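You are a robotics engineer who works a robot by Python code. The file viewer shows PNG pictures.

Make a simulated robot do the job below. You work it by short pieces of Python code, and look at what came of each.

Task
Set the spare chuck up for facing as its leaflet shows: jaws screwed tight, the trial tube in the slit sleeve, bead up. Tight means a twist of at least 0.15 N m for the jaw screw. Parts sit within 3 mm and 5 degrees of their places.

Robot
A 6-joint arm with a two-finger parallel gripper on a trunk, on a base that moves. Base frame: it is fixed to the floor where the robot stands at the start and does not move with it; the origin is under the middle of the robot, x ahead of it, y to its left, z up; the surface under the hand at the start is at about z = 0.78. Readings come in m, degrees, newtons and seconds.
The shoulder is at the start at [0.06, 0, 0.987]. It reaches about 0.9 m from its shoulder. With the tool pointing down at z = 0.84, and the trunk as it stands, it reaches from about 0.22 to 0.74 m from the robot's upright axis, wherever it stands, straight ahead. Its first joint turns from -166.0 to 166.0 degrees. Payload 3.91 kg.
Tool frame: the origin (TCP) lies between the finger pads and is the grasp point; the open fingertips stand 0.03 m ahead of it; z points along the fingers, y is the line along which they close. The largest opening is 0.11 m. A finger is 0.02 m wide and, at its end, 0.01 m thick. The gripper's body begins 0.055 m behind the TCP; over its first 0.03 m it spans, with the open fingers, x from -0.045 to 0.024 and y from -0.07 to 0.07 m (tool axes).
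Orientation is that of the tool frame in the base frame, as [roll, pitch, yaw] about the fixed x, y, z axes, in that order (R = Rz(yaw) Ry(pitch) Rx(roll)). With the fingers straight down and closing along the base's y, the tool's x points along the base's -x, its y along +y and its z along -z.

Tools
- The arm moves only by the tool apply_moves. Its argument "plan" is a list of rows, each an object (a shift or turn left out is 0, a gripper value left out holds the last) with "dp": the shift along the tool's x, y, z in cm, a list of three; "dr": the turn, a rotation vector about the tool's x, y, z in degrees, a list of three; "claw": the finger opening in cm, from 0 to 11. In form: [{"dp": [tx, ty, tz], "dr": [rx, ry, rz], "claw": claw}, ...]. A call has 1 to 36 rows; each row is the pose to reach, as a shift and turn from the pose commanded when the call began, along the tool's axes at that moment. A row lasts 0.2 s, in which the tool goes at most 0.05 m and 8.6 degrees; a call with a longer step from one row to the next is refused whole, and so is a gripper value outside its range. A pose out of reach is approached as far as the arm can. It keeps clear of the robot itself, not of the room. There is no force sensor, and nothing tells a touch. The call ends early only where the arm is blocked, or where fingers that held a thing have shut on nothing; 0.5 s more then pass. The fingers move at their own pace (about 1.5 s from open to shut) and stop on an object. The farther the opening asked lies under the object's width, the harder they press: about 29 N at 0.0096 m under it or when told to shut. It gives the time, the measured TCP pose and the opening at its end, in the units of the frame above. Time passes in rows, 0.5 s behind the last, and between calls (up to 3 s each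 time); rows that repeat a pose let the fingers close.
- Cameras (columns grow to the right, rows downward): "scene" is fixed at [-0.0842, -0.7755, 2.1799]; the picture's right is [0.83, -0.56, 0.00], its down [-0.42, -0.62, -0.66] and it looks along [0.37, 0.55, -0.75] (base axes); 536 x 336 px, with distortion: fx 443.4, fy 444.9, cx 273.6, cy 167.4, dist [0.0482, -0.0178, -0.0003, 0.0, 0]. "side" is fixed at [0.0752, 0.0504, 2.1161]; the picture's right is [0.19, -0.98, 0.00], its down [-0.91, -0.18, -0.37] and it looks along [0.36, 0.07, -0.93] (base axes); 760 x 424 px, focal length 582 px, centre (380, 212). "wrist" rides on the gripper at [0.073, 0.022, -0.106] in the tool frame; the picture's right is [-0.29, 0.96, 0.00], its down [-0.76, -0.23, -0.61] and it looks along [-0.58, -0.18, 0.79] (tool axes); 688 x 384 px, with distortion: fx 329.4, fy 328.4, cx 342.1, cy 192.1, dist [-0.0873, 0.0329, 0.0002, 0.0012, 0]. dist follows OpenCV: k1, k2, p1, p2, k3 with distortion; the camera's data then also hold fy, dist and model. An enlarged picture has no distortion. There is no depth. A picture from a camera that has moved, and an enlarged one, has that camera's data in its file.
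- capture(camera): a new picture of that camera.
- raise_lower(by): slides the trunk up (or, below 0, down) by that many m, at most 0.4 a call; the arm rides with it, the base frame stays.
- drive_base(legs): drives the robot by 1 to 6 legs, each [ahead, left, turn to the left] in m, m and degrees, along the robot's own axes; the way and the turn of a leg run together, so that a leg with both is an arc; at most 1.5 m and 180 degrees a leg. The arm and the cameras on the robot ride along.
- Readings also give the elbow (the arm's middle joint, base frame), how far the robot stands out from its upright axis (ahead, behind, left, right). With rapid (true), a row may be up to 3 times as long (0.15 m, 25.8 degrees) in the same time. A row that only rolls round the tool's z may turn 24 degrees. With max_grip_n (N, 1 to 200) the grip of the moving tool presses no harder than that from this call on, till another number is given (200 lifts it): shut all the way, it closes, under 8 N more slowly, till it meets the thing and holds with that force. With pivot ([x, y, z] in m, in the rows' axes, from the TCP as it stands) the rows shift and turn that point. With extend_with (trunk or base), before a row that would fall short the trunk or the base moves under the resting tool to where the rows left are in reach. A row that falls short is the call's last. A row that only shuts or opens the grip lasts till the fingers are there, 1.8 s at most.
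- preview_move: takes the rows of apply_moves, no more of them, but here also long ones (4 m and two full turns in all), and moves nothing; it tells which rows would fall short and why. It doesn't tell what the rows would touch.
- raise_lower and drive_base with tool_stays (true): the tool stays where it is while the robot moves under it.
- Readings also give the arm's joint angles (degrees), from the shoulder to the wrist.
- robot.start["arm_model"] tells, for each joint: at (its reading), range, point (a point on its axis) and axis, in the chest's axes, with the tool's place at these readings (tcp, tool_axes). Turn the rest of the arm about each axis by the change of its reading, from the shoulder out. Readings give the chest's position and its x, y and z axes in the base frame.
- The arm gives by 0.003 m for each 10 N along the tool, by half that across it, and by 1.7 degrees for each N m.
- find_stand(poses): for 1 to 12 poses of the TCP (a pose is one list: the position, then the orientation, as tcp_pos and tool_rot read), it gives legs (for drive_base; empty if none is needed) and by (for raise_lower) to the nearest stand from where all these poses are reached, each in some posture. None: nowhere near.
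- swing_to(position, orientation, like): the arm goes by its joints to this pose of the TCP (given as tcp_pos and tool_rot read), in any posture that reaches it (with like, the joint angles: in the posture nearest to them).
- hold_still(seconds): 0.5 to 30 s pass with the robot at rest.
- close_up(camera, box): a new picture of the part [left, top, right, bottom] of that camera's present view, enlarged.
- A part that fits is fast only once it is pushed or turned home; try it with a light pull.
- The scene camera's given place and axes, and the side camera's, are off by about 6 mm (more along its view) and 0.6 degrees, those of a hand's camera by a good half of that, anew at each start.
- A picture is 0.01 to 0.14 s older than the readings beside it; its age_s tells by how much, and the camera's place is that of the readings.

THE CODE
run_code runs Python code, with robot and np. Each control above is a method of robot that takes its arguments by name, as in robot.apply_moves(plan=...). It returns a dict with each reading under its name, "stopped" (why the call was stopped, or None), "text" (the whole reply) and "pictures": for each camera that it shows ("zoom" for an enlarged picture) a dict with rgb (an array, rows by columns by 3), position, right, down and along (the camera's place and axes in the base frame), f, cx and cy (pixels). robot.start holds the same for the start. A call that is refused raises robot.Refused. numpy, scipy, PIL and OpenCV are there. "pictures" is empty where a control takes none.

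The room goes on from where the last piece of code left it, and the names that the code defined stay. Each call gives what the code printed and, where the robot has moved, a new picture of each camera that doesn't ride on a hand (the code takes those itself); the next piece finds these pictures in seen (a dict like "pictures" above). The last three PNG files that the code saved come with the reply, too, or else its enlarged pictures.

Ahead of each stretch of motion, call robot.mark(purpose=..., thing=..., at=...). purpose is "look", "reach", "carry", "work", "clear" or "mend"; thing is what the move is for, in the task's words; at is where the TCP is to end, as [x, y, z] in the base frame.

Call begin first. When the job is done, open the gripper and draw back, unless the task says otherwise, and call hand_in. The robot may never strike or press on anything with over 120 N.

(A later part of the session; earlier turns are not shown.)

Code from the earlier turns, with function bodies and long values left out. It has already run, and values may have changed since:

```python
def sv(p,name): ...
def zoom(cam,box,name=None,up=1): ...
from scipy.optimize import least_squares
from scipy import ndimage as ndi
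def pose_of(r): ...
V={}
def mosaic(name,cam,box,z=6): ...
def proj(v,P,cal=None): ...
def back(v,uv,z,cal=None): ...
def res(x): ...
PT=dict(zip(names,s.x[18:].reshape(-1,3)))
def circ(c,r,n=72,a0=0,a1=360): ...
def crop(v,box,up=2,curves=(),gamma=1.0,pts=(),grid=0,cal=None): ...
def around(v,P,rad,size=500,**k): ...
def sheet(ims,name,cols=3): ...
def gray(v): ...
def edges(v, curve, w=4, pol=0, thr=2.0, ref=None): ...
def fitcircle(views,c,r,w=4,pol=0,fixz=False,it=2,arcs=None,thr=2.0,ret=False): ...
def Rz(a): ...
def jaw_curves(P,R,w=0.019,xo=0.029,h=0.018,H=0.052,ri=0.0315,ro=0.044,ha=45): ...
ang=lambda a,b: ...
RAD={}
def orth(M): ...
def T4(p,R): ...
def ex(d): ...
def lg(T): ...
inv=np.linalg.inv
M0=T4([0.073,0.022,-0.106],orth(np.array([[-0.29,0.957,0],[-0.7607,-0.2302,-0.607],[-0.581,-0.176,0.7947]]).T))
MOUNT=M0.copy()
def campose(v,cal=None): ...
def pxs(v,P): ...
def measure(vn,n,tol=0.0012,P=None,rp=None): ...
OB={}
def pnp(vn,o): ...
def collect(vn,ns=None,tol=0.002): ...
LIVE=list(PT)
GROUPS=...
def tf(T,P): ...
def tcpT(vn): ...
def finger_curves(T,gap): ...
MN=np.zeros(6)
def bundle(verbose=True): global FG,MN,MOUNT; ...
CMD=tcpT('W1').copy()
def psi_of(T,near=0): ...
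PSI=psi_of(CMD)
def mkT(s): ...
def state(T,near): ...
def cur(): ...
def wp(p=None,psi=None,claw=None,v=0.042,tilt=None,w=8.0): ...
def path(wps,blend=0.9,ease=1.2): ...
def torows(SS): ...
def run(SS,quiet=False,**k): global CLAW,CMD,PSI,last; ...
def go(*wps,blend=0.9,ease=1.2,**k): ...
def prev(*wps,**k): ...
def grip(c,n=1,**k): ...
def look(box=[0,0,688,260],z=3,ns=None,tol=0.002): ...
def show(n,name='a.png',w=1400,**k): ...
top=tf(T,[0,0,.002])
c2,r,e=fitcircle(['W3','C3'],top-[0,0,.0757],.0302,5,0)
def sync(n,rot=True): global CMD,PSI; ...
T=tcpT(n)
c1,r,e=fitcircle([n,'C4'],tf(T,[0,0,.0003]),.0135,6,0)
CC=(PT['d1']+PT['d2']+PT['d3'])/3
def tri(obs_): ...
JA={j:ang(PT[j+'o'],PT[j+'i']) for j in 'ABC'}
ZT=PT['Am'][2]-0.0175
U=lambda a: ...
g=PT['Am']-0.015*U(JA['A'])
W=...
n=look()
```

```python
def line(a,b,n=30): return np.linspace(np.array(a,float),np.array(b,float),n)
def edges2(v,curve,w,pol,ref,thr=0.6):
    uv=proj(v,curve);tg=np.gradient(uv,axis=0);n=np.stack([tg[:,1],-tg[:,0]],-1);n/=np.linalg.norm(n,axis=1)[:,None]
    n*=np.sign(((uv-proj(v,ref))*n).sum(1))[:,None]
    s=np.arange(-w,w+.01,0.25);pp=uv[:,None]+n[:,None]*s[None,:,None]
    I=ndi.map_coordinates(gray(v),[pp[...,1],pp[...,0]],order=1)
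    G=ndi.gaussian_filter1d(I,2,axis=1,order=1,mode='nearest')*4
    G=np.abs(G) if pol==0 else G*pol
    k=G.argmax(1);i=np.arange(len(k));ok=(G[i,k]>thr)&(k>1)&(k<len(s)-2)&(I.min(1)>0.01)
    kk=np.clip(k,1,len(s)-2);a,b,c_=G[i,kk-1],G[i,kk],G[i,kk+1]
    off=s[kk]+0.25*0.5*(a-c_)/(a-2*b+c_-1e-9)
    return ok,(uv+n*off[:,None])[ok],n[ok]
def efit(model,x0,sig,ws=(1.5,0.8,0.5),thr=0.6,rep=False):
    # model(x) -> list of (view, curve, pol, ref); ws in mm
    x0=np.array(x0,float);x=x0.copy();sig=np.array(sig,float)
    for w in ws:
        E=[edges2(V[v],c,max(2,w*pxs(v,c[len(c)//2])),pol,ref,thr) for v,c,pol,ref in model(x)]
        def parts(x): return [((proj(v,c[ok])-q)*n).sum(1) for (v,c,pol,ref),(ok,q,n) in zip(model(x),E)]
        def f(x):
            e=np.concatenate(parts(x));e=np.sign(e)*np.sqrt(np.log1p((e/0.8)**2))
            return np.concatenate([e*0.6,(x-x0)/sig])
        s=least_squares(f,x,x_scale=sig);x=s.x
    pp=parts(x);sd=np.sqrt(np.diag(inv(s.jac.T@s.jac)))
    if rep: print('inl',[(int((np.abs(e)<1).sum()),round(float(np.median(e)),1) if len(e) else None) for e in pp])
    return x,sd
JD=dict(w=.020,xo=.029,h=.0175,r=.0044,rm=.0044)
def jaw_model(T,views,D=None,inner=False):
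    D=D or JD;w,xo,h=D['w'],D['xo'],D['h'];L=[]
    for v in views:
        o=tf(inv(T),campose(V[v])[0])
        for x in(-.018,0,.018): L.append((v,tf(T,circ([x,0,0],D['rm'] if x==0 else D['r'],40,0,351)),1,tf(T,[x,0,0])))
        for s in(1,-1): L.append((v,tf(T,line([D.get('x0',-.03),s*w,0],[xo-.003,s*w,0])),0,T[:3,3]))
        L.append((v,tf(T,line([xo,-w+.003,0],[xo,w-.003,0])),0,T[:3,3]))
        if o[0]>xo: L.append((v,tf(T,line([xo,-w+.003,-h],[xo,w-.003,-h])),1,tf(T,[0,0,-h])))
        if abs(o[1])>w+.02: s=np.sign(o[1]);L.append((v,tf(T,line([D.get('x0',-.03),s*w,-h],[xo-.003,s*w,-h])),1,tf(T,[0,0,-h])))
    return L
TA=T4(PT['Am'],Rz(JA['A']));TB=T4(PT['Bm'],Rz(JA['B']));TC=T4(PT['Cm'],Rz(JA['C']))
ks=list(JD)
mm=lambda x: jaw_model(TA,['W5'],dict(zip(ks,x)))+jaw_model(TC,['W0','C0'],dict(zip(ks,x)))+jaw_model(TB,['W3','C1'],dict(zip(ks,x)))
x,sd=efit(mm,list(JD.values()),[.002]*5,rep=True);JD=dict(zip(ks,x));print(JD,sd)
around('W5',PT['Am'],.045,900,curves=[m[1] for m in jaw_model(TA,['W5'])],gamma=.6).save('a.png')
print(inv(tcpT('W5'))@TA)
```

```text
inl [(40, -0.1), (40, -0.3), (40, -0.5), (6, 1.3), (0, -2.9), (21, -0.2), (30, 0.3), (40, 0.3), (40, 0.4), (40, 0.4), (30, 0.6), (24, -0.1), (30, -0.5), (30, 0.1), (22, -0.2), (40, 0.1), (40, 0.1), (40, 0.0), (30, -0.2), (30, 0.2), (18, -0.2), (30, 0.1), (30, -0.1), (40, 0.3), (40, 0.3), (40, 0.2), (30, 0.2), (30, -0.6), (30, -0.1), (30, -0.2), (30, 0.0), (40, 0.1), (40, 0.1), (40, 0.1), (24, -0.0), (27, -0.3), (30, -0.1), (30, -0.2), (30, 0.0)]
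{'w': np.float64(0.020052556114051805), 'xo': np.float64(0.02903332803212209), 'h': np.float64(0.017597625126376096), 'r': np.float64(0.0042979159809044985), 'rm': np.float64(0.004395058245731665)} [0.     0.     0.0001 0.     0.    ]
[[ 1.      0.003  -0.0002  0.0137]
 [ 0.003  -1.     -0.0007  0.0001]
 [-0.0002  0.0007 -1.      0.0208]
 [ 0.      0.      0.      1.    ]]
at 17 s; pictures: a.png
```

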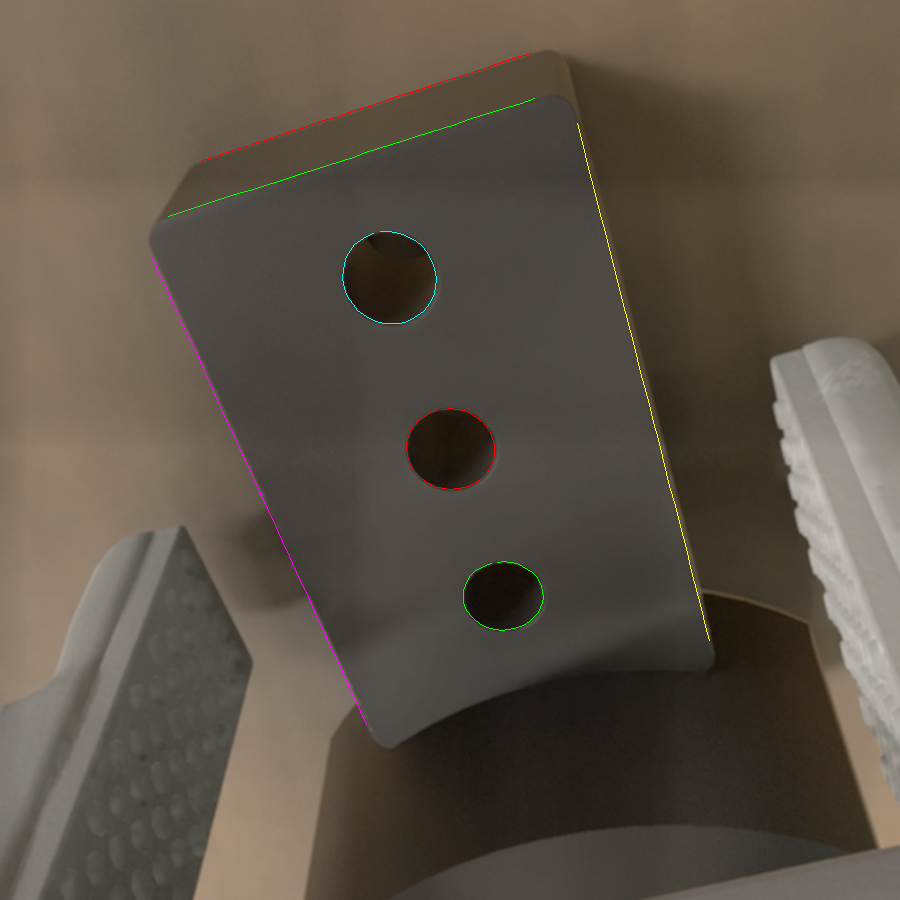

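```python
sync('W5')
g[2]=ZT+0.0335
go(wp(g,JA['A']-180,5.0,v=0.006,tilt=[0,0]),ease=0.8);grip(0)
for k in 'imo': LIVE.remove('A'+k)
CA=np.mean([ang(PT['h2'],CC),ang(PT['h1'],CC)-120,ang(PT['h3'],CC)+120]);ZS=CC[2]+0.014
def seatT(a): return T4([*(CC+0.075*U(CA+a))[:2],ZS],Rz(CA+a))
St=seatT(120);tg=tf(St,[-0.015,0,0.0335]);hov=tg+[0,0,0.017]
robot.mark(purpose='carry',thing='jaw',at=list(map(float,tg)))
W=[wp([g[0]-0.005,g[1]+0.003,0.89],v=0.03),wp([0.63,0.31,0.955],-70),wp([tg[0],tg[1],0.962],CA-60),wp(hov,v=0.016)]
go(*W)
n=look();show(n,gamma=.7)
mosaic('C5','scene',[220,140,309,215]);show('C5','b.png',w=1000,gamma=.7)
```

```text
2 rows t 17.6 cmd [  0.7979   0.3366   0.8139 -79.5597   0.      -0.    ] read-cmd [ 0.34 -0.25  1.44  0.26  0.   -0.  ] gap 0.0497 q [-12.1, 73.7, 0.0, 27.8, 0.1, 78.4, 91.2] chest z 0.9864
1 rows t 18.4 cmd [  0.7979   0.3366   0.8139 -79.5597   0.      -0.    ] read-cmd [ 0.24 -0.35  1.24  0.16 -0.04  0.2 ] gap 0.04 q [-12.1, 73.7, 0.0, 27.8, 0.0, 78.4, 91.2] chest z 0.9864
16 rows t 22.6 cmd [  0.4677   0.1938   0.9226 -59.245    0.      -0.    ] read-cmd [-1.57  0.63  0.27 -0.16  0.09  0.05] gap 0.04 q [0.8, 14.8, 0.0, 110.5, 0.0, 54.8, 58.4] chest z 0.9875
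W6 ['d1'] vis [  0.4677   0.1935   0.9213 -59.4128  -0.0833   0.1111] vis-cmd [-0.01 -0.29 -1.33 -0.17 -0.08  0.11]
at 23 s; pictures: scene, side, a.png, b.png
```

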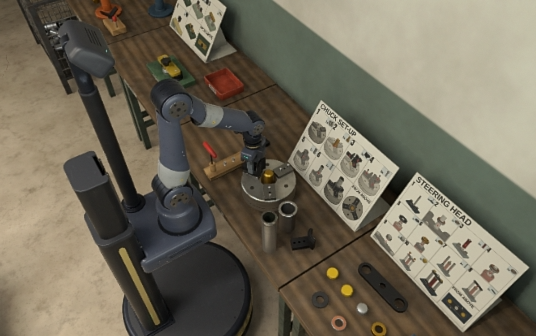

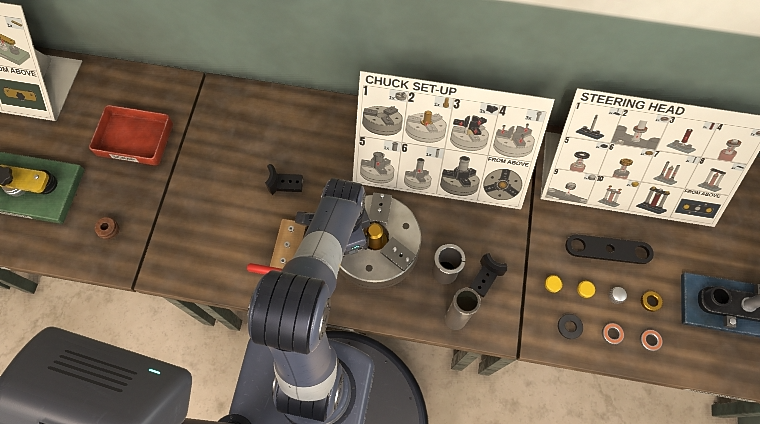

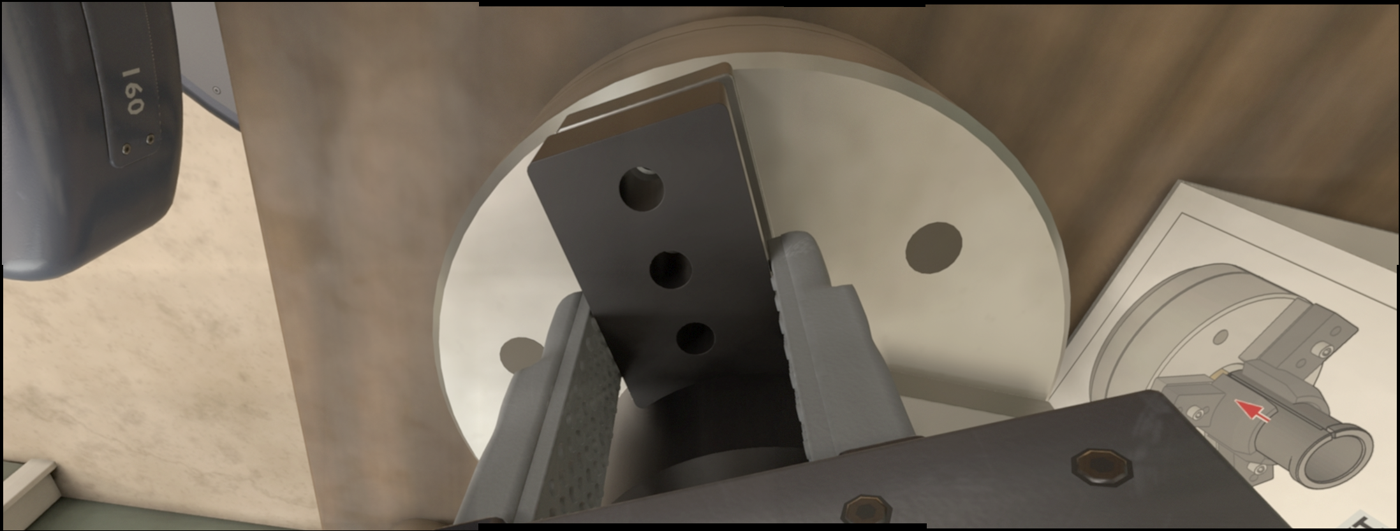

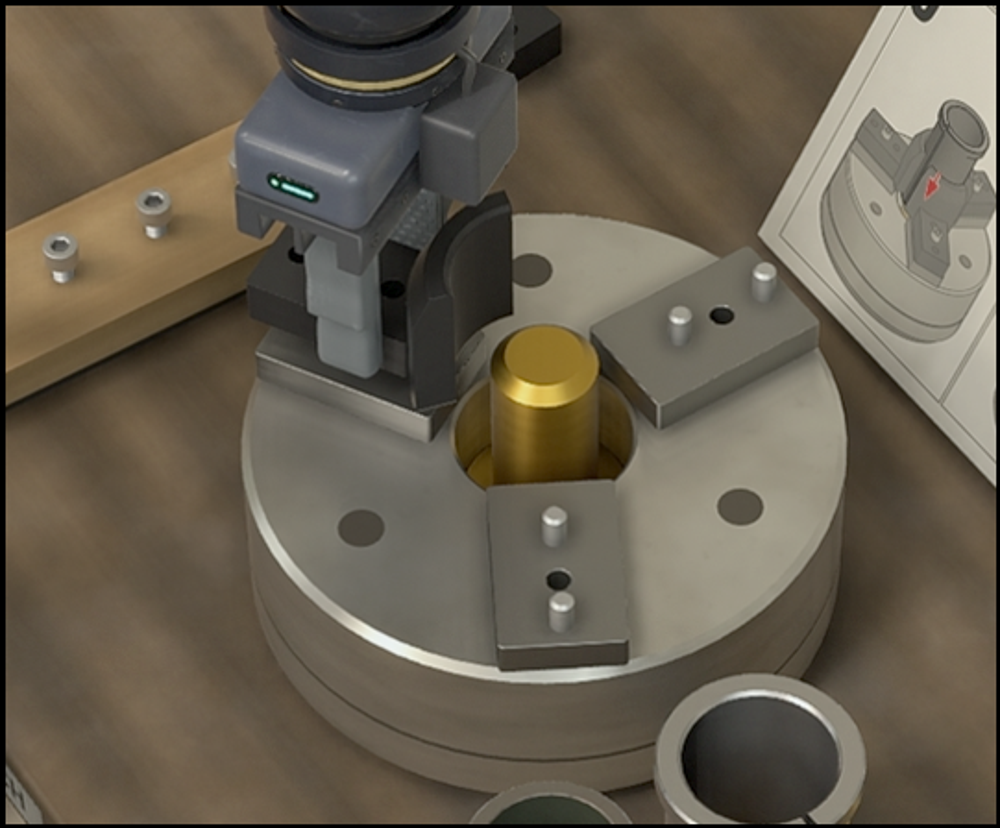

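```python
CD=dict(R1=.1025,R2=.1055,ch=.003,sw=.022,xo=.029,xi=-.04,hs=.014,hp=.012,rp=.0027,rd=.008)
def chuck_model(views,D=None,pins=(0,120,240),seats=(0,120,240)):
    D=D or CD;L=[];Tc=T4(CC,Rz(CA))
    for v in views:
        oc=campose(V[v])[0]
        L.append((v,circ(CC,D['R1'],180,0,358),0,CC));L.append((v,circ(CC-[0,0,D['ch']],D['R2'],180,0,358),0,CC))
        for a in(0,120,240):
            d=CC+0.075*U(CA+a+60);L.append((v,circ(d,D['rd'],60,0,354),1,d))
            if a not in seats: continue
            T=T4(CC+0.075*U(CA+a)+[0,0,D['hs']],Rz(CA+a));w=D['sw'];o=tf(inv(T),oc)
            for s in(1,-1): L.append((v,tf(T,line([D['xi']+.003,s*w,0],[D['xo']-.003,s*w,0])),0,T[:3,3]))
            for x in(D['xi'],D['xo']): L.append((v,tf(T,line([x,-w+.003,0],[x,w-.003,0])),0,T[:3,3]))
            if abs(o[1])>w+.02: s=np.sign(o[1]);L.append((v,tf(T,line([D['xi']+.003,s*w,-D['hs']],[D['xo']-.006,s*w,-D['hs']])),0,T[:3,3]))
            if a in pins:
                for x in(-.018,.018): c=tf(T,[x,0,D['hp']]);L.append((v,circ(c,D['rp'],24,0,345),0,c))
    return L
ks=list(CD)
x,sd=efit(lambda x:chuck_model(['S1','W0','W1','W3','W4'],dict(zip(ks,x))),list(CD.values()),[.002]*len(ks),ws=(1.2,.6,.5));CD=dict(zip(ks,map(float,x)));print({k:round(v*1e3,2) for k,v in CD.items()})
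def prior_T(n):
    v=V[n];A=T4(*v['tcp']);B=T4(v['pos'],v['R'])@inv(M0@ex(MN));return A@ex(lg(inv(A)@B)/2)
def loc_chuck(n,ws=(2,1,.5,.4),**k):
    v=V[n];T0=prior_T(n)
    def m(x):
        v['T']=T0@ex(x)@MOUNT;return chuck_model([n],**k)
    x,sd=efit(m,np.zeros(6),[.0006]*3+[np.radians(.07)]*3,ws);m(x)
    s=state(tcpT(n),v['cmd'][3]);print(n,'loc dx',np.round(x[:3]*1e3,2),np.round(np.degrees(x[3:]),2),'vis-cmd',np.round((s-v['cmd'])*[1e3,1e3,1e3,1,1,1],2))
def fit_jaw(views,T0,ws=(2,1,.5,.4),rep=False):
    x,sd=efit(lambda x:jaw_model(T0@ex(x),views),np.zeros(6),[.002]*3+[np.radians(1)]*3,ws,rep=rep);return T0@ex(x)
def pr(T): d=lg(T);return np.round(d[:3]*1e3,2),np.round(np.degrees(d[3:]),2)
loc_chuck('W6',pins=(),seats=(120,0))
GO=T4([.015,0,.016],np.diag([1.,-1,-1]))
TJ=fit_jaw(['W6'],tcpT('W6')@GO,rep=True);print('in hand',pr(inv(GO)@inv(tcpT('W6'))@TJ),'rel seat',pr(inv(St)@TJ))
cv_=[m[1] for m in jaw_model(TJ,['W6'])+chuck_model(['W6'])]
sheet([around('W6',TJ[:3,3],.05,750,curves=cv_,gamma=.6),around('C5',TJ[:3,3],.05,750,curves=[m[1] for m in jaw_model(TJ,['C5'])+chuck_model(['C5'])],gamma=.6)],'a.png')
```

```text
{'R1': 101.99, 'R2': 105.05, 'ch': 3.39, 'sw': 21.91, 'xo': 29.26, 'xi': -41.75, 'hs': 13.49, 'hp': 13.45, 'rp': 2.84, 'rd': 7.96}
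W6 loc dx [-0.47  0.48 -0.48] [ 0.03  0.06 -0.01] vis-cmd [-0.62  0.02 -0.05 -0.15  0.04  0.17]
inl [(35, -0.3), (38, -0.5), (29, -0.4), (25, 0.5), (21, 0.2), (30, 0.1), (20, -0.5)]
in hand (array([-0.02, -0.15, -0.67]), array([-1.  , -0.58, -0.1 ])) rel seat (array([ 0.35,  0.36, 33.81]), array([-0.88, -0.7 , -0.26]))
at 23 s; pictures: a.png
```

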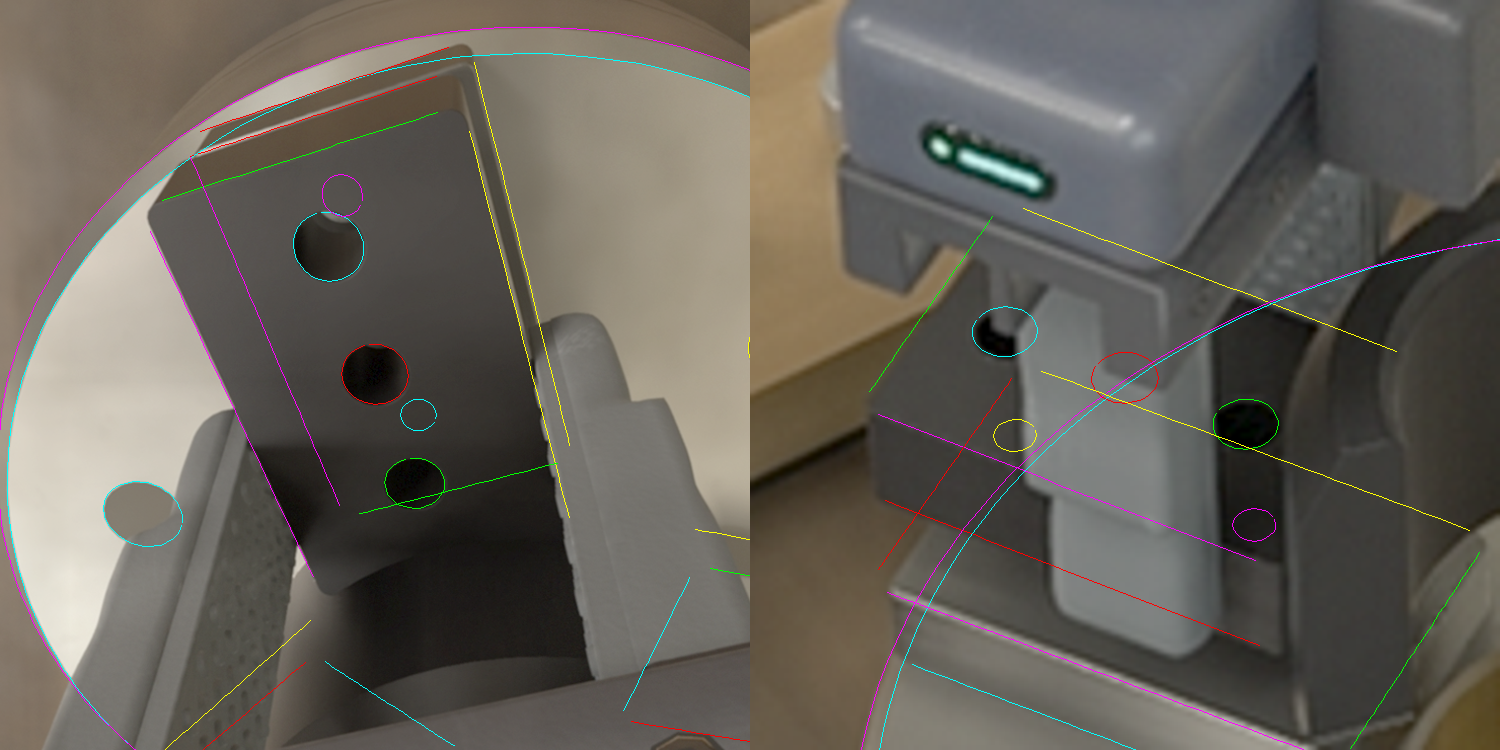

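```python
ZS=CC[2]+CD['hs'];St=seatT(120)
def fit_jaw(views,T0,ws=(2,1,.5,.4),rep=False,sg=(.002,.0005,.002,.1,.6,.3)):
    x,sd=efit(lambda x:jaw_model(T0@ex(x),views),np.zeros(6),[*sg[:3],*np.radians(sg[3:])],ws,rep=rep);return T0@ex(x)
TJ=fit_jaw(['W6','C5'],tcpT('W6')@GO,rep=True);H=inv(tcpT('W6'))@TJ
print('in hand',pr(inv(GO)@H),'bottom rel seat',pr(inv(St)@TJ@T4([0,0,-JD['h']],np.eye(3))))
def goal_state(Tobj,H): return state(Tobj@inv(H),PSI)
gs=goal_state(St@T4([0,0,JD['h']],np.eye(3)),H);print(gs,state(tcpT('W6'),PSI))
```

```text
inl [(37, -0.4), (38, -0.4), (31, -0.5), (22, 0.9), (20, 0.1), (30, -0.0), (11, -1.2), (36, -0.1), (7, -1.1), (22, 0.2), (22, -0.4), (12, 1.2), (22, 0.3), (17, -0.2)]
in hand (array([-0.11, -0.12, -0.96]), array([-0.05, -0.36, -0.13])) bottom rel seat (array([ 0.4 ,  0.42, 16.43]), array([ 0.07, -0.48, -0.28]))
[  0.4675   0.1939   0.9063 -59.1166  -0.3367  -0.1397] [  0.4671   0.1938   0.9226 -59.3965   0.0404   0.1654]
at 23 s; pictures: none, as the robot has not moved
```

```python
sync('W6')
gp=gs[:3]
go(wp(gp+[0,0,.0135],gs[3],v=0.003,tilt=gs[4:6]*.6),wp(gp+[0,0,.009],v=0.003),wp(gp-[0,0,.0025],v=0.005),blend=.4,ease=.8)
n=look([0,0,688,240]);loc_chuck(n,pins=(),seats=(120,0))
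mosaic('C6','scene',[220,150,309,206])
TJ=fit_jaw([n,'C6'],tcpT(n)@H);print('in hand',pr(inv(GO)@inv(tcpT(n))@TJ),'bottom rel seat',pr(inv(St)@TJ@T4([0,0,-JD['h']],np.eye(3))))
sheet([around(n,TJ[:3,3],.05,700,gamma=.6),around('C6',TJ[:3,3],.06,700,gamma=.6)],'a.png')
```

```text
6 rows t 24.1 cmd [  0.4675   0.1939   0.9038 -59.1166  -0.202   -0.0838] read-cmd [-0.1   1.07  3.13  0.12 -0.   -0.16] gap 0.04 q [0.7, 16.7, 0.0, 111.8, -0.3, 51.3, 58.3] chest z 0.9878
W7 ['d1'] vis [  0.4677   0.1934   0.9063 -58.9686  -0.2349  -0.2821] vis-cmd [ 0.18 -0.51  2.57  0.15 -0.03 -0.2 ]
W7 loc dx [-0.43  0.22  0.03] [ 0.05  0.07 -0.03] vis-cmd [ 0.08 -0.4   3.06  0.15 -0.01 -0.08]
in hand (array([-0.22, -0.09, -1.09]), array([-0.09, -0.44, -0.14])) bottom rel seat (array([-0.41,  0.14,  0.46]), array([-0.12, -0.17,  0.15]))
at 24 s; pictures: scene, side, a.png
```

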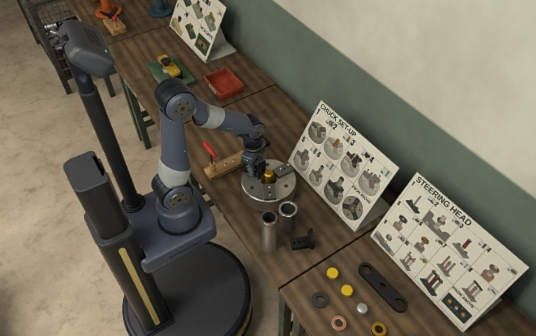

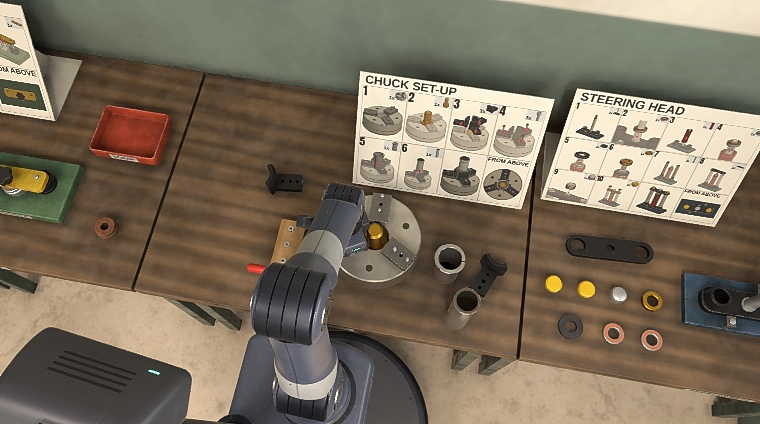

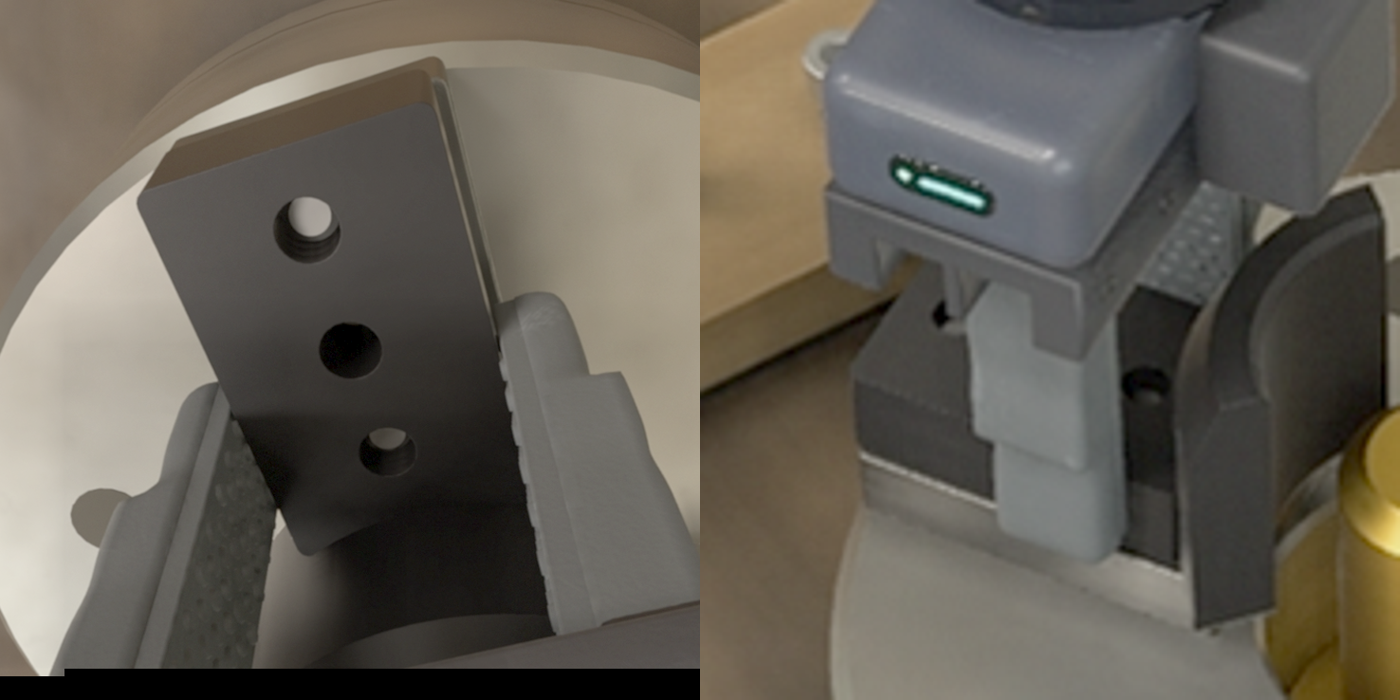

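```python
LIVE.remove('h1')
c0=cur()
robot.mark(purpose='clear',thing='jaw',at=[float(c0[0]),float(c0[1]),0.97])
grip(5.2)
g=PT['Bm']-0.015*U(JA['B']);g[2]=ZT+0.034
robot.mark(purpose='reach',thing='jaw',at=list(map(float,g)))
go(wp([c0[0],c0[1],0.975],None,6.2,v=0.03,tilt=[0,0]),wp([0.56,0.31,0.96],-75),wp([g[0],g[1],0.895],JA['B']),wp(g,None,5.6,v=0.02))
n=look([172,0,516,240]);show(n,gamma=.7,w=900)
print(inv(tcpT(n))@TB)
```

```text
1 rows t 24.7 cmd [  0.4675   0.1939   0.9038 -59.1166  -0.202   -0.0838] read-cmd [-0.2  -0.13 -2.07  0.12 -0.06 -0.07] gap 0.0519 q [0.7, 17.2, 0.0, 112.0, -0.3, 50.6, 58.3] chest z 0.9874
15 rows t 28.1 cmd [  0.6187   0.395    0.8144 -81.9052   0.      -0.    ] read-cmd [-0.04  0.77 -1.26  0.01 -0.27 -0.24] gap 0.0569 q [-22.9, 49.8, 0.0, 77.0, -0.3, 52.9, 104.7] chest z 0.9875
W8 ['Bm', 'Bo'] vis [  0.6187   0.3959   0.8132 -81.9151  -0.1739  -0.2103] vis-cmd [-0.02  0.86 -1.11 -0.01 -0.17 -0.21]
[[-1.      0.0002 -0.0035 -0.0158]
 [ 0.0002  1.      0.0032 -0.0002]
 [ 0.0035  0.0032 -1.      0.0154]
 [ 0.      0.      0.      1.    ]]
at 28 s; pictures: scene, side, a.png
```

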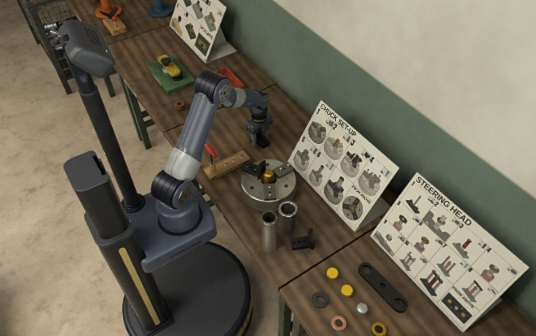

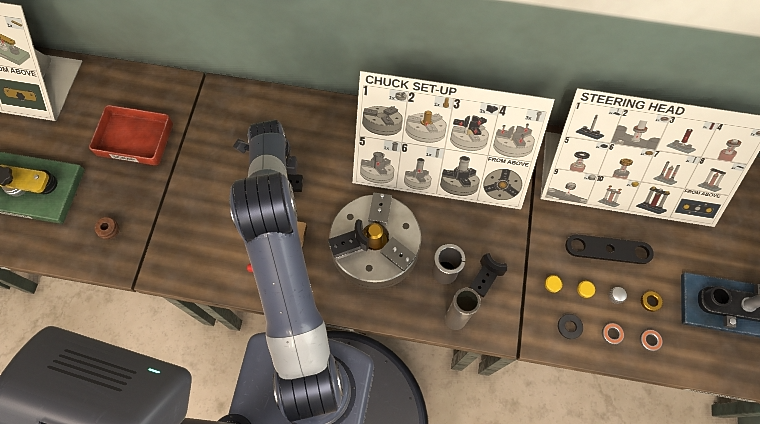

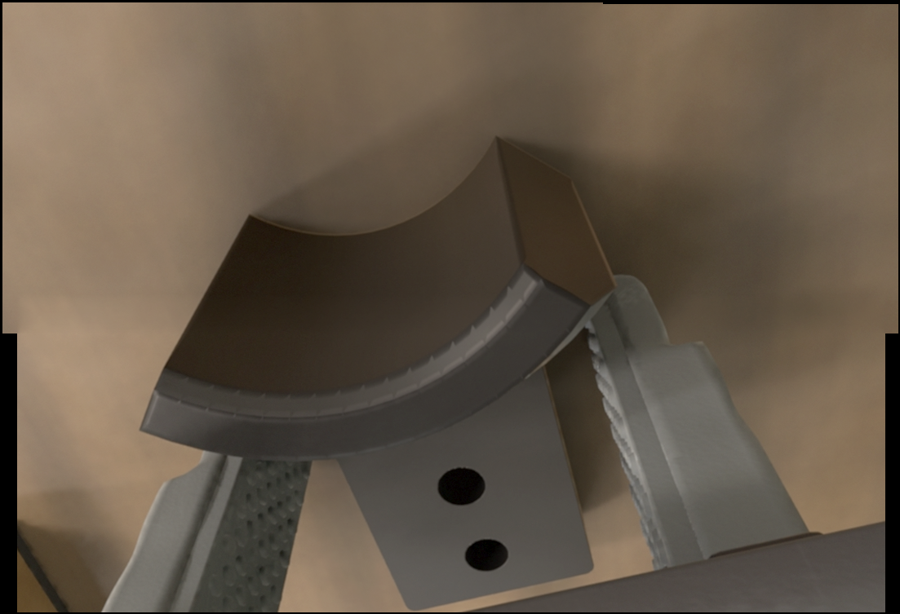

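```python
WD=dict(ri=.0315,r2=.0335,r3=.0385,H=.0535)
def wall_model(T,views,D=None,ha=40):
    D=D or WD;L=[];h=JD['h']
    for v in views:
        o=tf(inv(T),campose(V[v])[0])
        for r,z in([(D['ri'],-h)] if o[0]<-.07 else [])+[(D['r2'],D['H']-h),(D['r3'],D['H']-h)]:
            L.append((v,tf(T,circ([-.075,0,z],r,50,-ha,ha)),0,tf(T,[-.075,0,z])))
    return L
ks=list(WD)
x,sd=efit(lambda x:wall_model(TB,['W8','S0','W0'],dict(zip(ks,x)))+wall_model(TC,['S0','C0','W0'],dict(zip(ks,x))),list(WD.values()),[.002]*4,ws=(1.2,.7,.4),rep=True);WD=dict(zip(ks,map(float,x)));print(WD)
im0=around('W8',tf(TB,[-.02,0,.01]),.05,700,curves=[m[1] for m in jaw_model(TB,['W8'])+wall_model(TB,['W8'])],gamma=.6)
HB=inv(tcpT('W8'))@TB
sync('W8');grip(0)
for k in 'imo': LIVE.remove('B'+k)
St=seatT(0);gs=goal_state(St@T4([0,0,JD['h']],np.eye(3)),HB);print(gs);tg=gs[:3];hov=tg+[0,0,0.018]
robot.mark(purpose='carry',thing='jaw',at=list(map(float,tg)))
c0=cur()
go(wp([c0[0],c0[1],0.88],v=0.03),wp([0.585,0.30,0.965],-50),wp([tg[0],tg[1],0.975],gs[3],tilt=gs[4:6]),wp(hov,v=0.016))
n=look();loc_chuck(n,pins=(240,),seats=(0,240));show(n,gamma=.7)
mosaic('C7','scene',[230,140,319,215])
sheet([im0,around('C7',tf(St,[-.02,0,.03]),.08,700,gamma=.6)],'b.png')
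```

```text
inl [(50, 0.0), (38, -0.1), (27, -0.0), (50, 0.1), (40, 0.8), (27, 0.7), (36, 0.8), (50, -0.3), (50, -0.1), (42, -0.3), (49, -0.3), (23, 0.7), (26, -0.8)]
{'ri': 0.030747957264016454, 'r2': 0.03277460185214399, 'r3': 0.03912466019012281, 'H': 0.05555115830495804}
1 rows t 29.2 cmd [  0.6187   0.3959   0.8132 -81.9151  -0.1739  -0.2103] read-cmd [-0.02 -0.29 -0.05  0.12  0.09  0.1 ] gap 0.0399 q [-22.8, 49.9, 0.0, 76.9, -0.1, 53.1, 104.5] chest z 0.9875
[ 0.5575  0.1431  0.9046  0.7451  0.1864 -0.1993]
18 rows t 33.3 cmd [ 0.5575  0.1431  0.9226  0.7451  0.1864 -0.1993] read-cmd [ 1.21 -1.39  0.7  -0.04  0.32 -0.29] gap 0.0399 q [8.2, 27.0, 0.0, 93.5, 0.7, 59.0, -9.5] chest z 0.9875
W9 ['d1', 'd3'] vis [ 0.5577  0.1413  0.9226  0.776   0.4938 -0.6682] vis-cmd [ 0.19 -1.81  0.02  0.03  0.31 -0.47]
W9 loc dx [-0.14  0.47  0.45] [ 0.05  0.02 -0.03] vis-cmd [ 0.37 -1.7   0.01  0.03  0.23 -0.33]
at 33 s; pictures: scene, side, a.png, b.png
```

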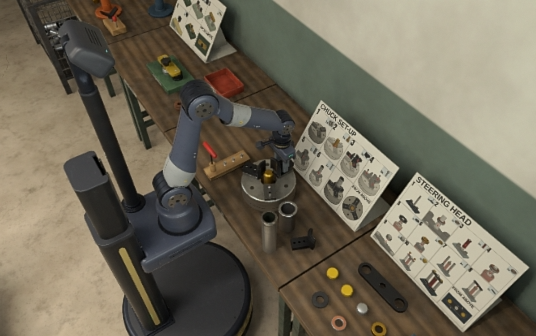

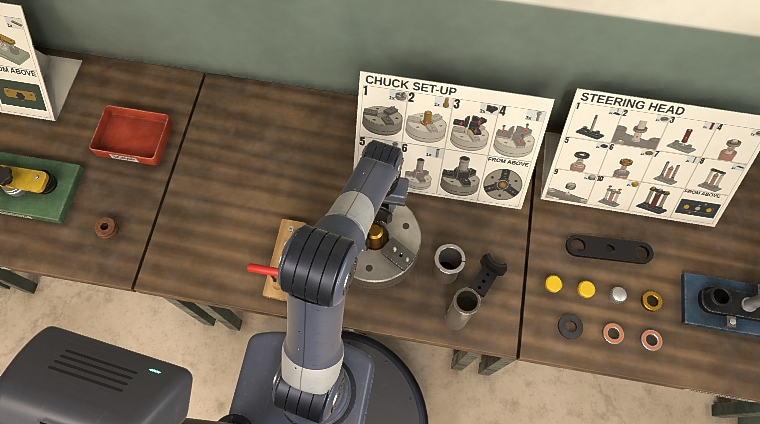

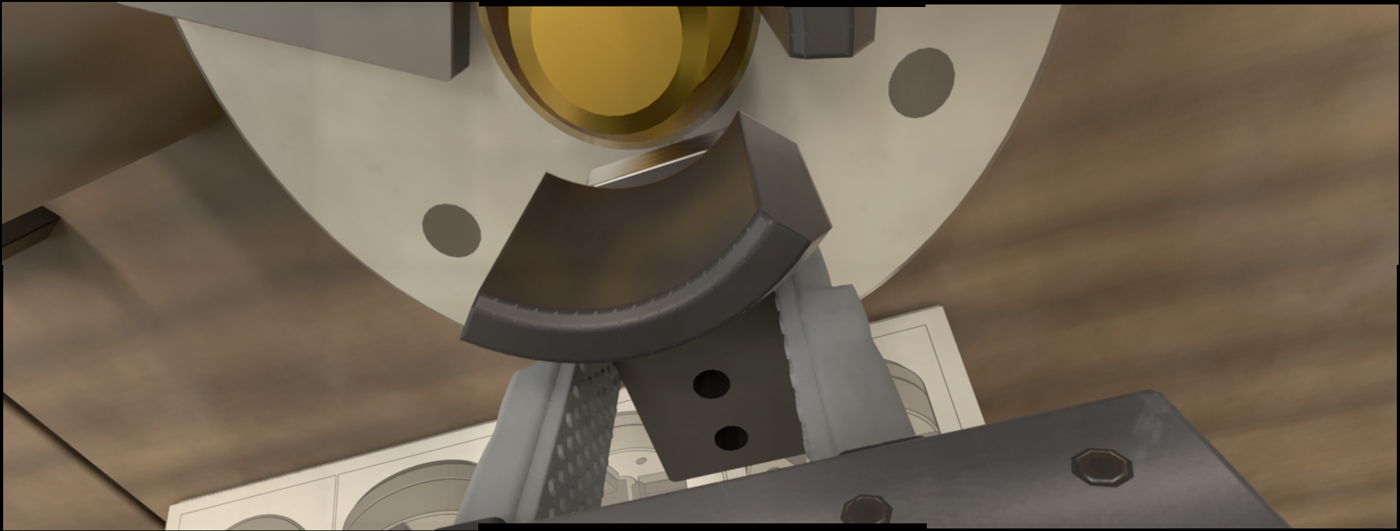

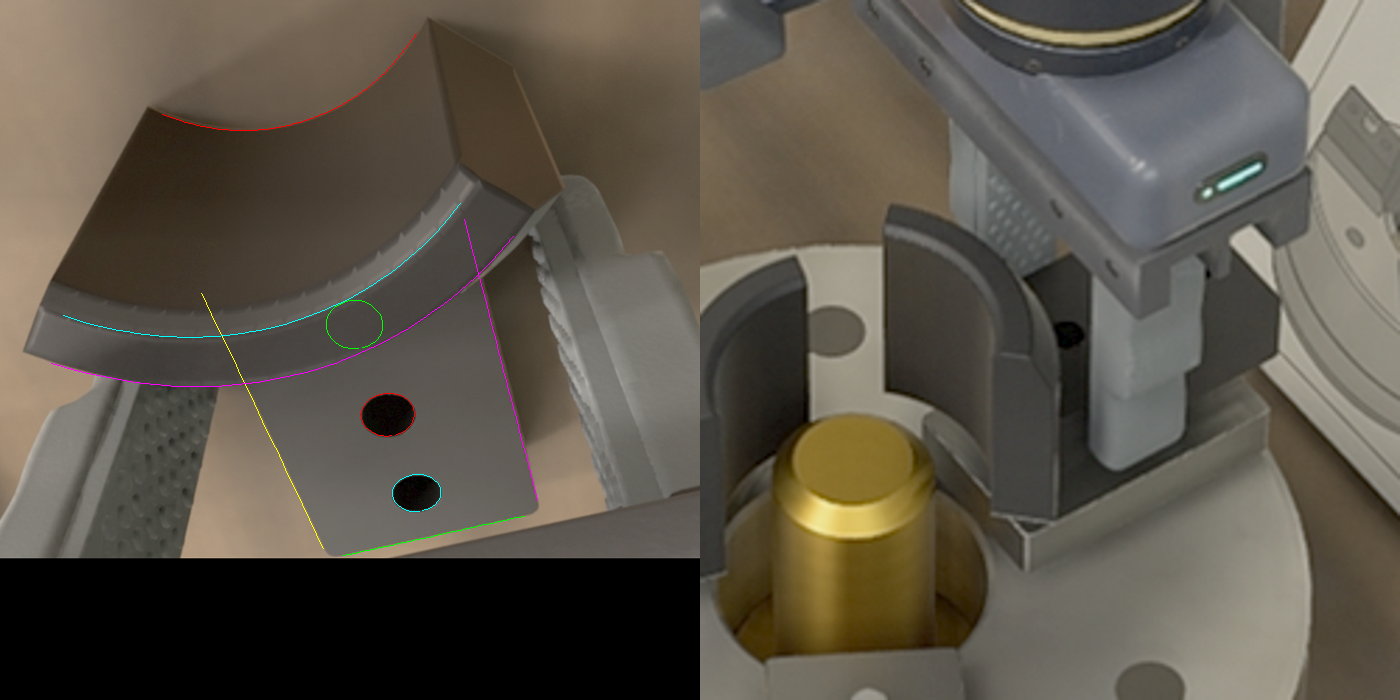

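```python
def fit_jaw(views,T0,ws=(2,1,.5,.4),rep=False,sg=(.002,.0005,.002,.2,.6,.3)):
    x,sd=efit(lambda x:jaw_model(T0@ex(x),views)+wall_model(T0@ex(x),views),np.zeros(6),[*sg[:3],*np.radians(sg[3:])],ws,rep=rep);return T0@ex(x)
ZS=CC[2]+.0139;St=seatT(0);DN=T4([0,0,-JD['h']],np.eye(3))
TJ=fit_jaw(['W9','C7'],tcpT('W9')@HB,rep=True);H=inv(tcpT('W9'))@TJ
print('in hand',pr(inv(HB)@H),'bottom rel seat',pr(inv(St)@TJ@DN))
gs=goal_state(St@inv(DN),H);print(gs,state(tcpT('W9'),PSI))
sheet([around(v,tf(TJ,[-.02,0,0]),.06,750,curves=[m[1] for m in jaw_model(TJ,[v])+wall_model(TJ,[v])+chuck_model([v])],gamma=.6) for v in('W9','C7')],'a.png')
```

```text
inl [(1, -1.7), (39, -0.2), (38, -0.1), (5, 1.5), (22, 0.6), (30, 0.3), (25, 0.1), (6, -0.5), (10, -0.8), (17, 0.4), (4, -1.1), (23, 0.1), (15, -0.2), (39, 0.1), (26, 0.9), (40, -0.3), (47, 0.2), (48, 0.2), (48, -0.1)]
in hand (array([ 0.02,  0.32, -0.36]), array([ 0.15, -0.13, -0.02])) bottom rel seat (array([ 0.6 , -1.2 , 17.33]), array([ 0.37, -0.46,  0.01]))
[ 0.5575  0.1428  0.9054  0.7639  0.0356 -0.0758] [ 0.5579  0.1414  0.9226  0.7704  0.4145 -0.5304]
at 33 s; pictures: a.png
```

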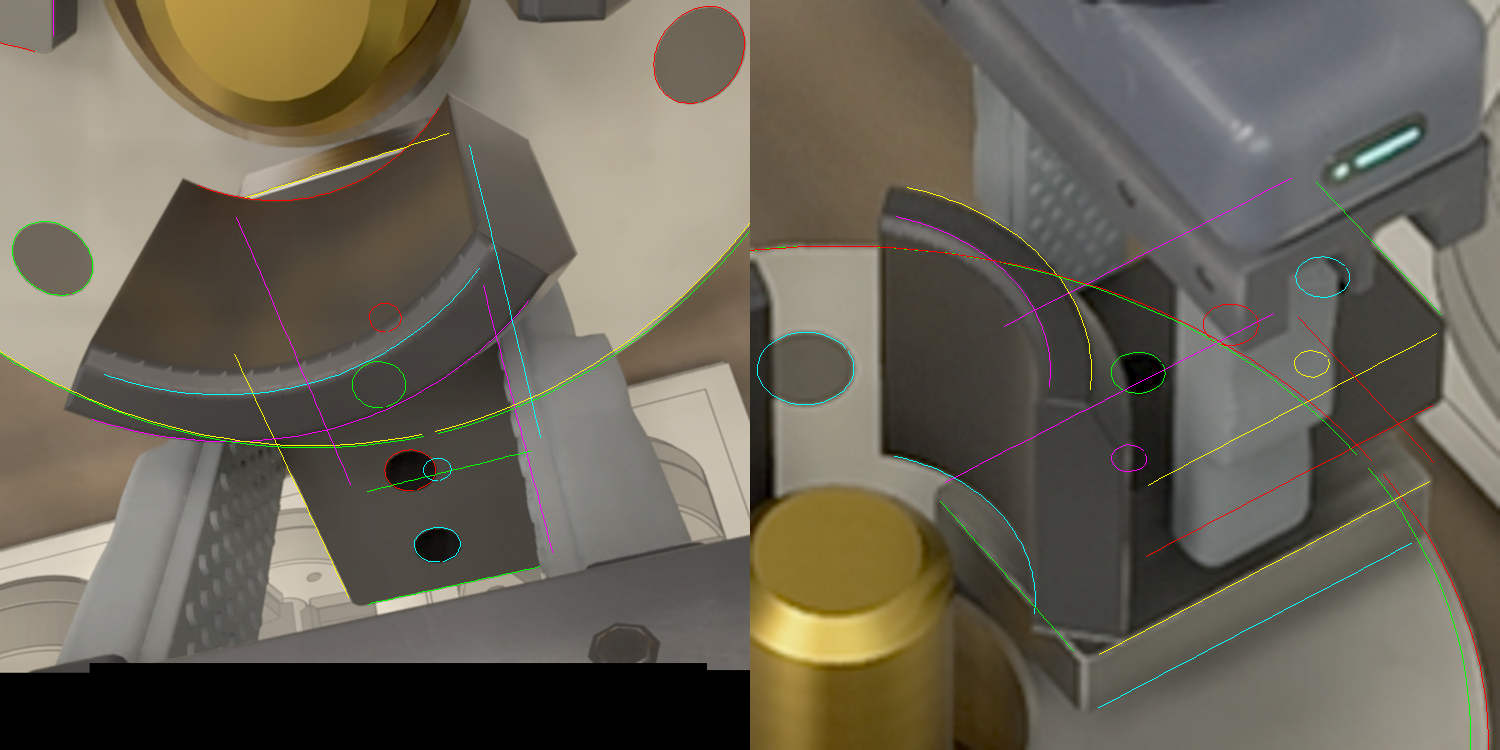

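```python
sync('W9')
gp=gs[:3]
go(wp(gp+[0,0,.0145],gs[3],v=0.003,tilt=gs[4:6]),wp(gp+[0,0,.009],v=0.003),wp(gp-[0,0,.002],v=0.005),blend=.4,ease=.8)
n=look([0,0,688,240]);loc_chuck(n,pins=(),seats=(240,0))
mosaic('C8','scene',[230,150,319,206])
TJ=fit_jaw([n,'C8'],tcpT(n)@H);print('in hand',pr(inv(H)@inv(tcpT(n))@TJ),'bottom rel seat',pr(inv(St)@TJ@DN))
sheet([around(n,TJ[:3,3],.05,700,gamma=.6),around('C8',TJ[:3,3],.06,700,gamma=.6)],'a.png')
```

```text
6 rows t 34.6 cmd [ 0.5575  0.1428  0.9034  0.7639  0.0356 -0.0758] read-cmd [-0.11  1.39  1.7   0.04  0.06  0.08] gap 0.0399 q [7.7, 29.0, 0.0, 94.2, 0.2, 56.8, -8.7] chest z 0.9876
W10 ['d1', 'd3'] vis [ 0.5578  0.1428  0.9057  0.786   0.1193 -0.1015] vis-cmd [ 0.26 -0.04  2.29  0.02  0.08 -0.03]
W10 loc dx [-0.65 -0.3  -0.34] [0.11 0.01 0.  ] vis-cmd [ 0.35  0.12  2.29  0.01 -0.05  0.06]
in hand (array([ 0.03, -0.04, -0.04]), array([ 0.11, -0.1 ,  0.  ])) bottom rel seat (array([0.38, 0.09, 0.24]), array([ 0.06, -0.04,  0.02]))
at 35 s; pictures: scene, side, a.png
```

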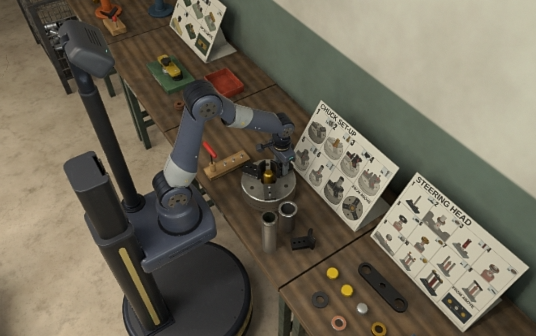

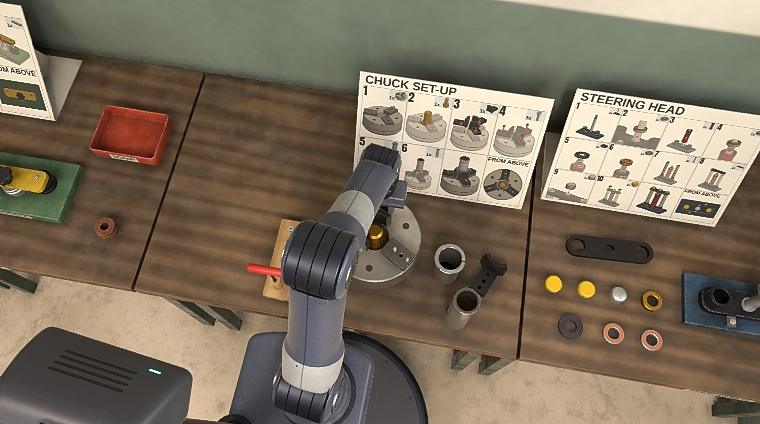

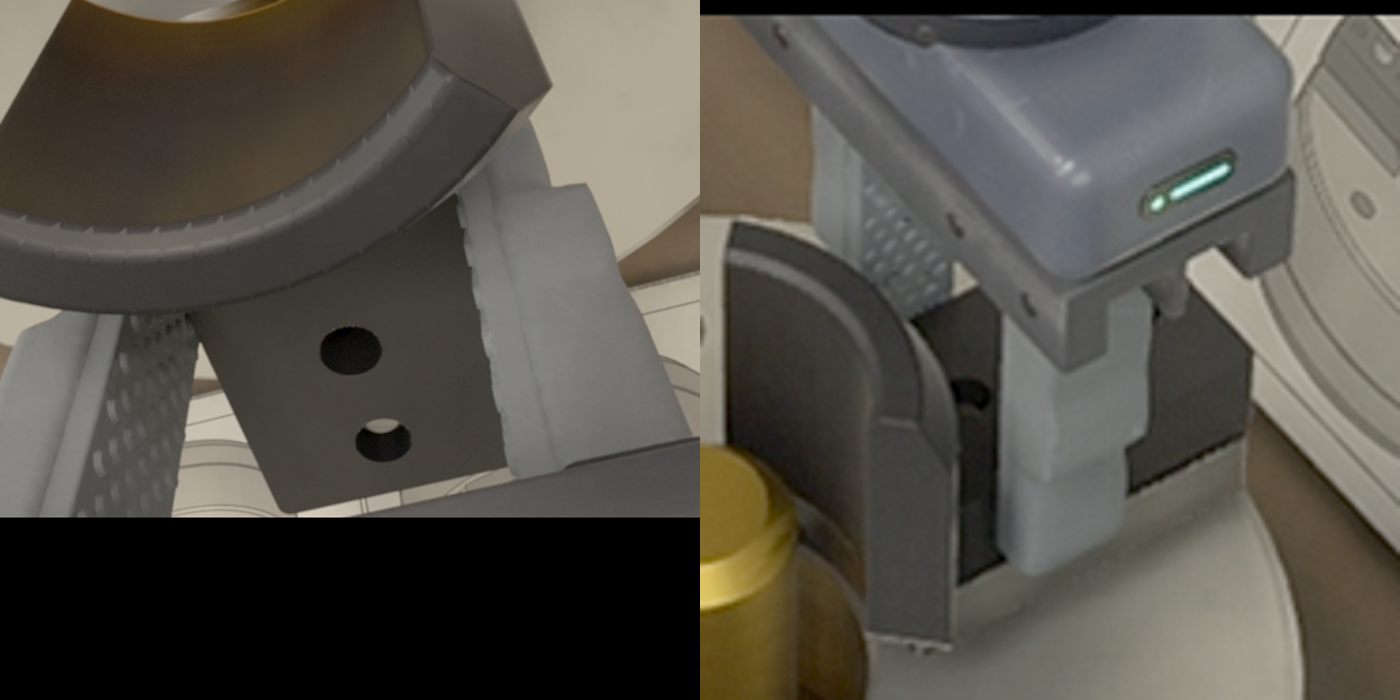

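```python
LIVE.remove('h2')
c0=cur()
robot.mark(purpose='clear',thing='jaw',at=[float(c0[0]),float(c0[1]),0.975])
grip(5.2)
g=PT['Cm']-0.0385*U(JA['C']);g[2]=ZT+0.0595;ps=JA['C']-270
robot.mark(purpose='reach',thing='jaw',at=list(map(float,g)))
go(wp([c0[0],c0[1],0.98],None,5.2,v=0.03,tilt=[0,0]),wp([0.535,-0.04,0.975],-70,3.6),wp([g[0],g[1],0.915],ps),wp(g,None,3.6,v=0.02))
n=look([0,0,688,240]);show(n,gamma=.7,curves=[m[1] for m in jaw_model(TC,[n])+wall_model(TC,[n])])
print(inv(tcpT(n))@TC)
mosaic('C9','scene',[255,195,344,262]);show('C9','b.png',w=900,gamma=.7)
```

```text
1 rows t 35.2 cmd [ 0.5575  0.1428  0.9034  0.7639  0.0356 -0.0758] read-cmd [ 0.59  0.09 -0.3   0.04  0.06  0.08] gap 0.0519 q [7.6, 29.3, 0.0, 94.2, 0.2, 56.5, -8.7] chest z 0.9875
22 rows t 40.7 cmd [   0.4942   -0.1359    0.8399 -113.0833    0.       -0.    ] read-cmd [ 1.12 -0.52  1.04  0.18  0.04  0.09] gap 0.0364 q [43.7, 43.9, 0.0, 82.5, 0.0, 53.7, 68.9] chest z 0.9874
W11 ['Ci', 'Cm', 'Co'] vis [   0.4948   -0.1361    0.8405 -112.868     0.089     0.1492] vis-cmd [ 0.63 -0.22  0.66  0.22  0.09  0.15]
[[ 0.0038 -1.      0.0004  0.0001]
 [-1.     -0.0038 -0.003  -0.039 ]
 [ 0.003  -0.0004 -1.      0.0428]
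 [ 0.      0.      0.      1.    ]]
at 41 s; pictures: scene, side, a.png, b.png
```

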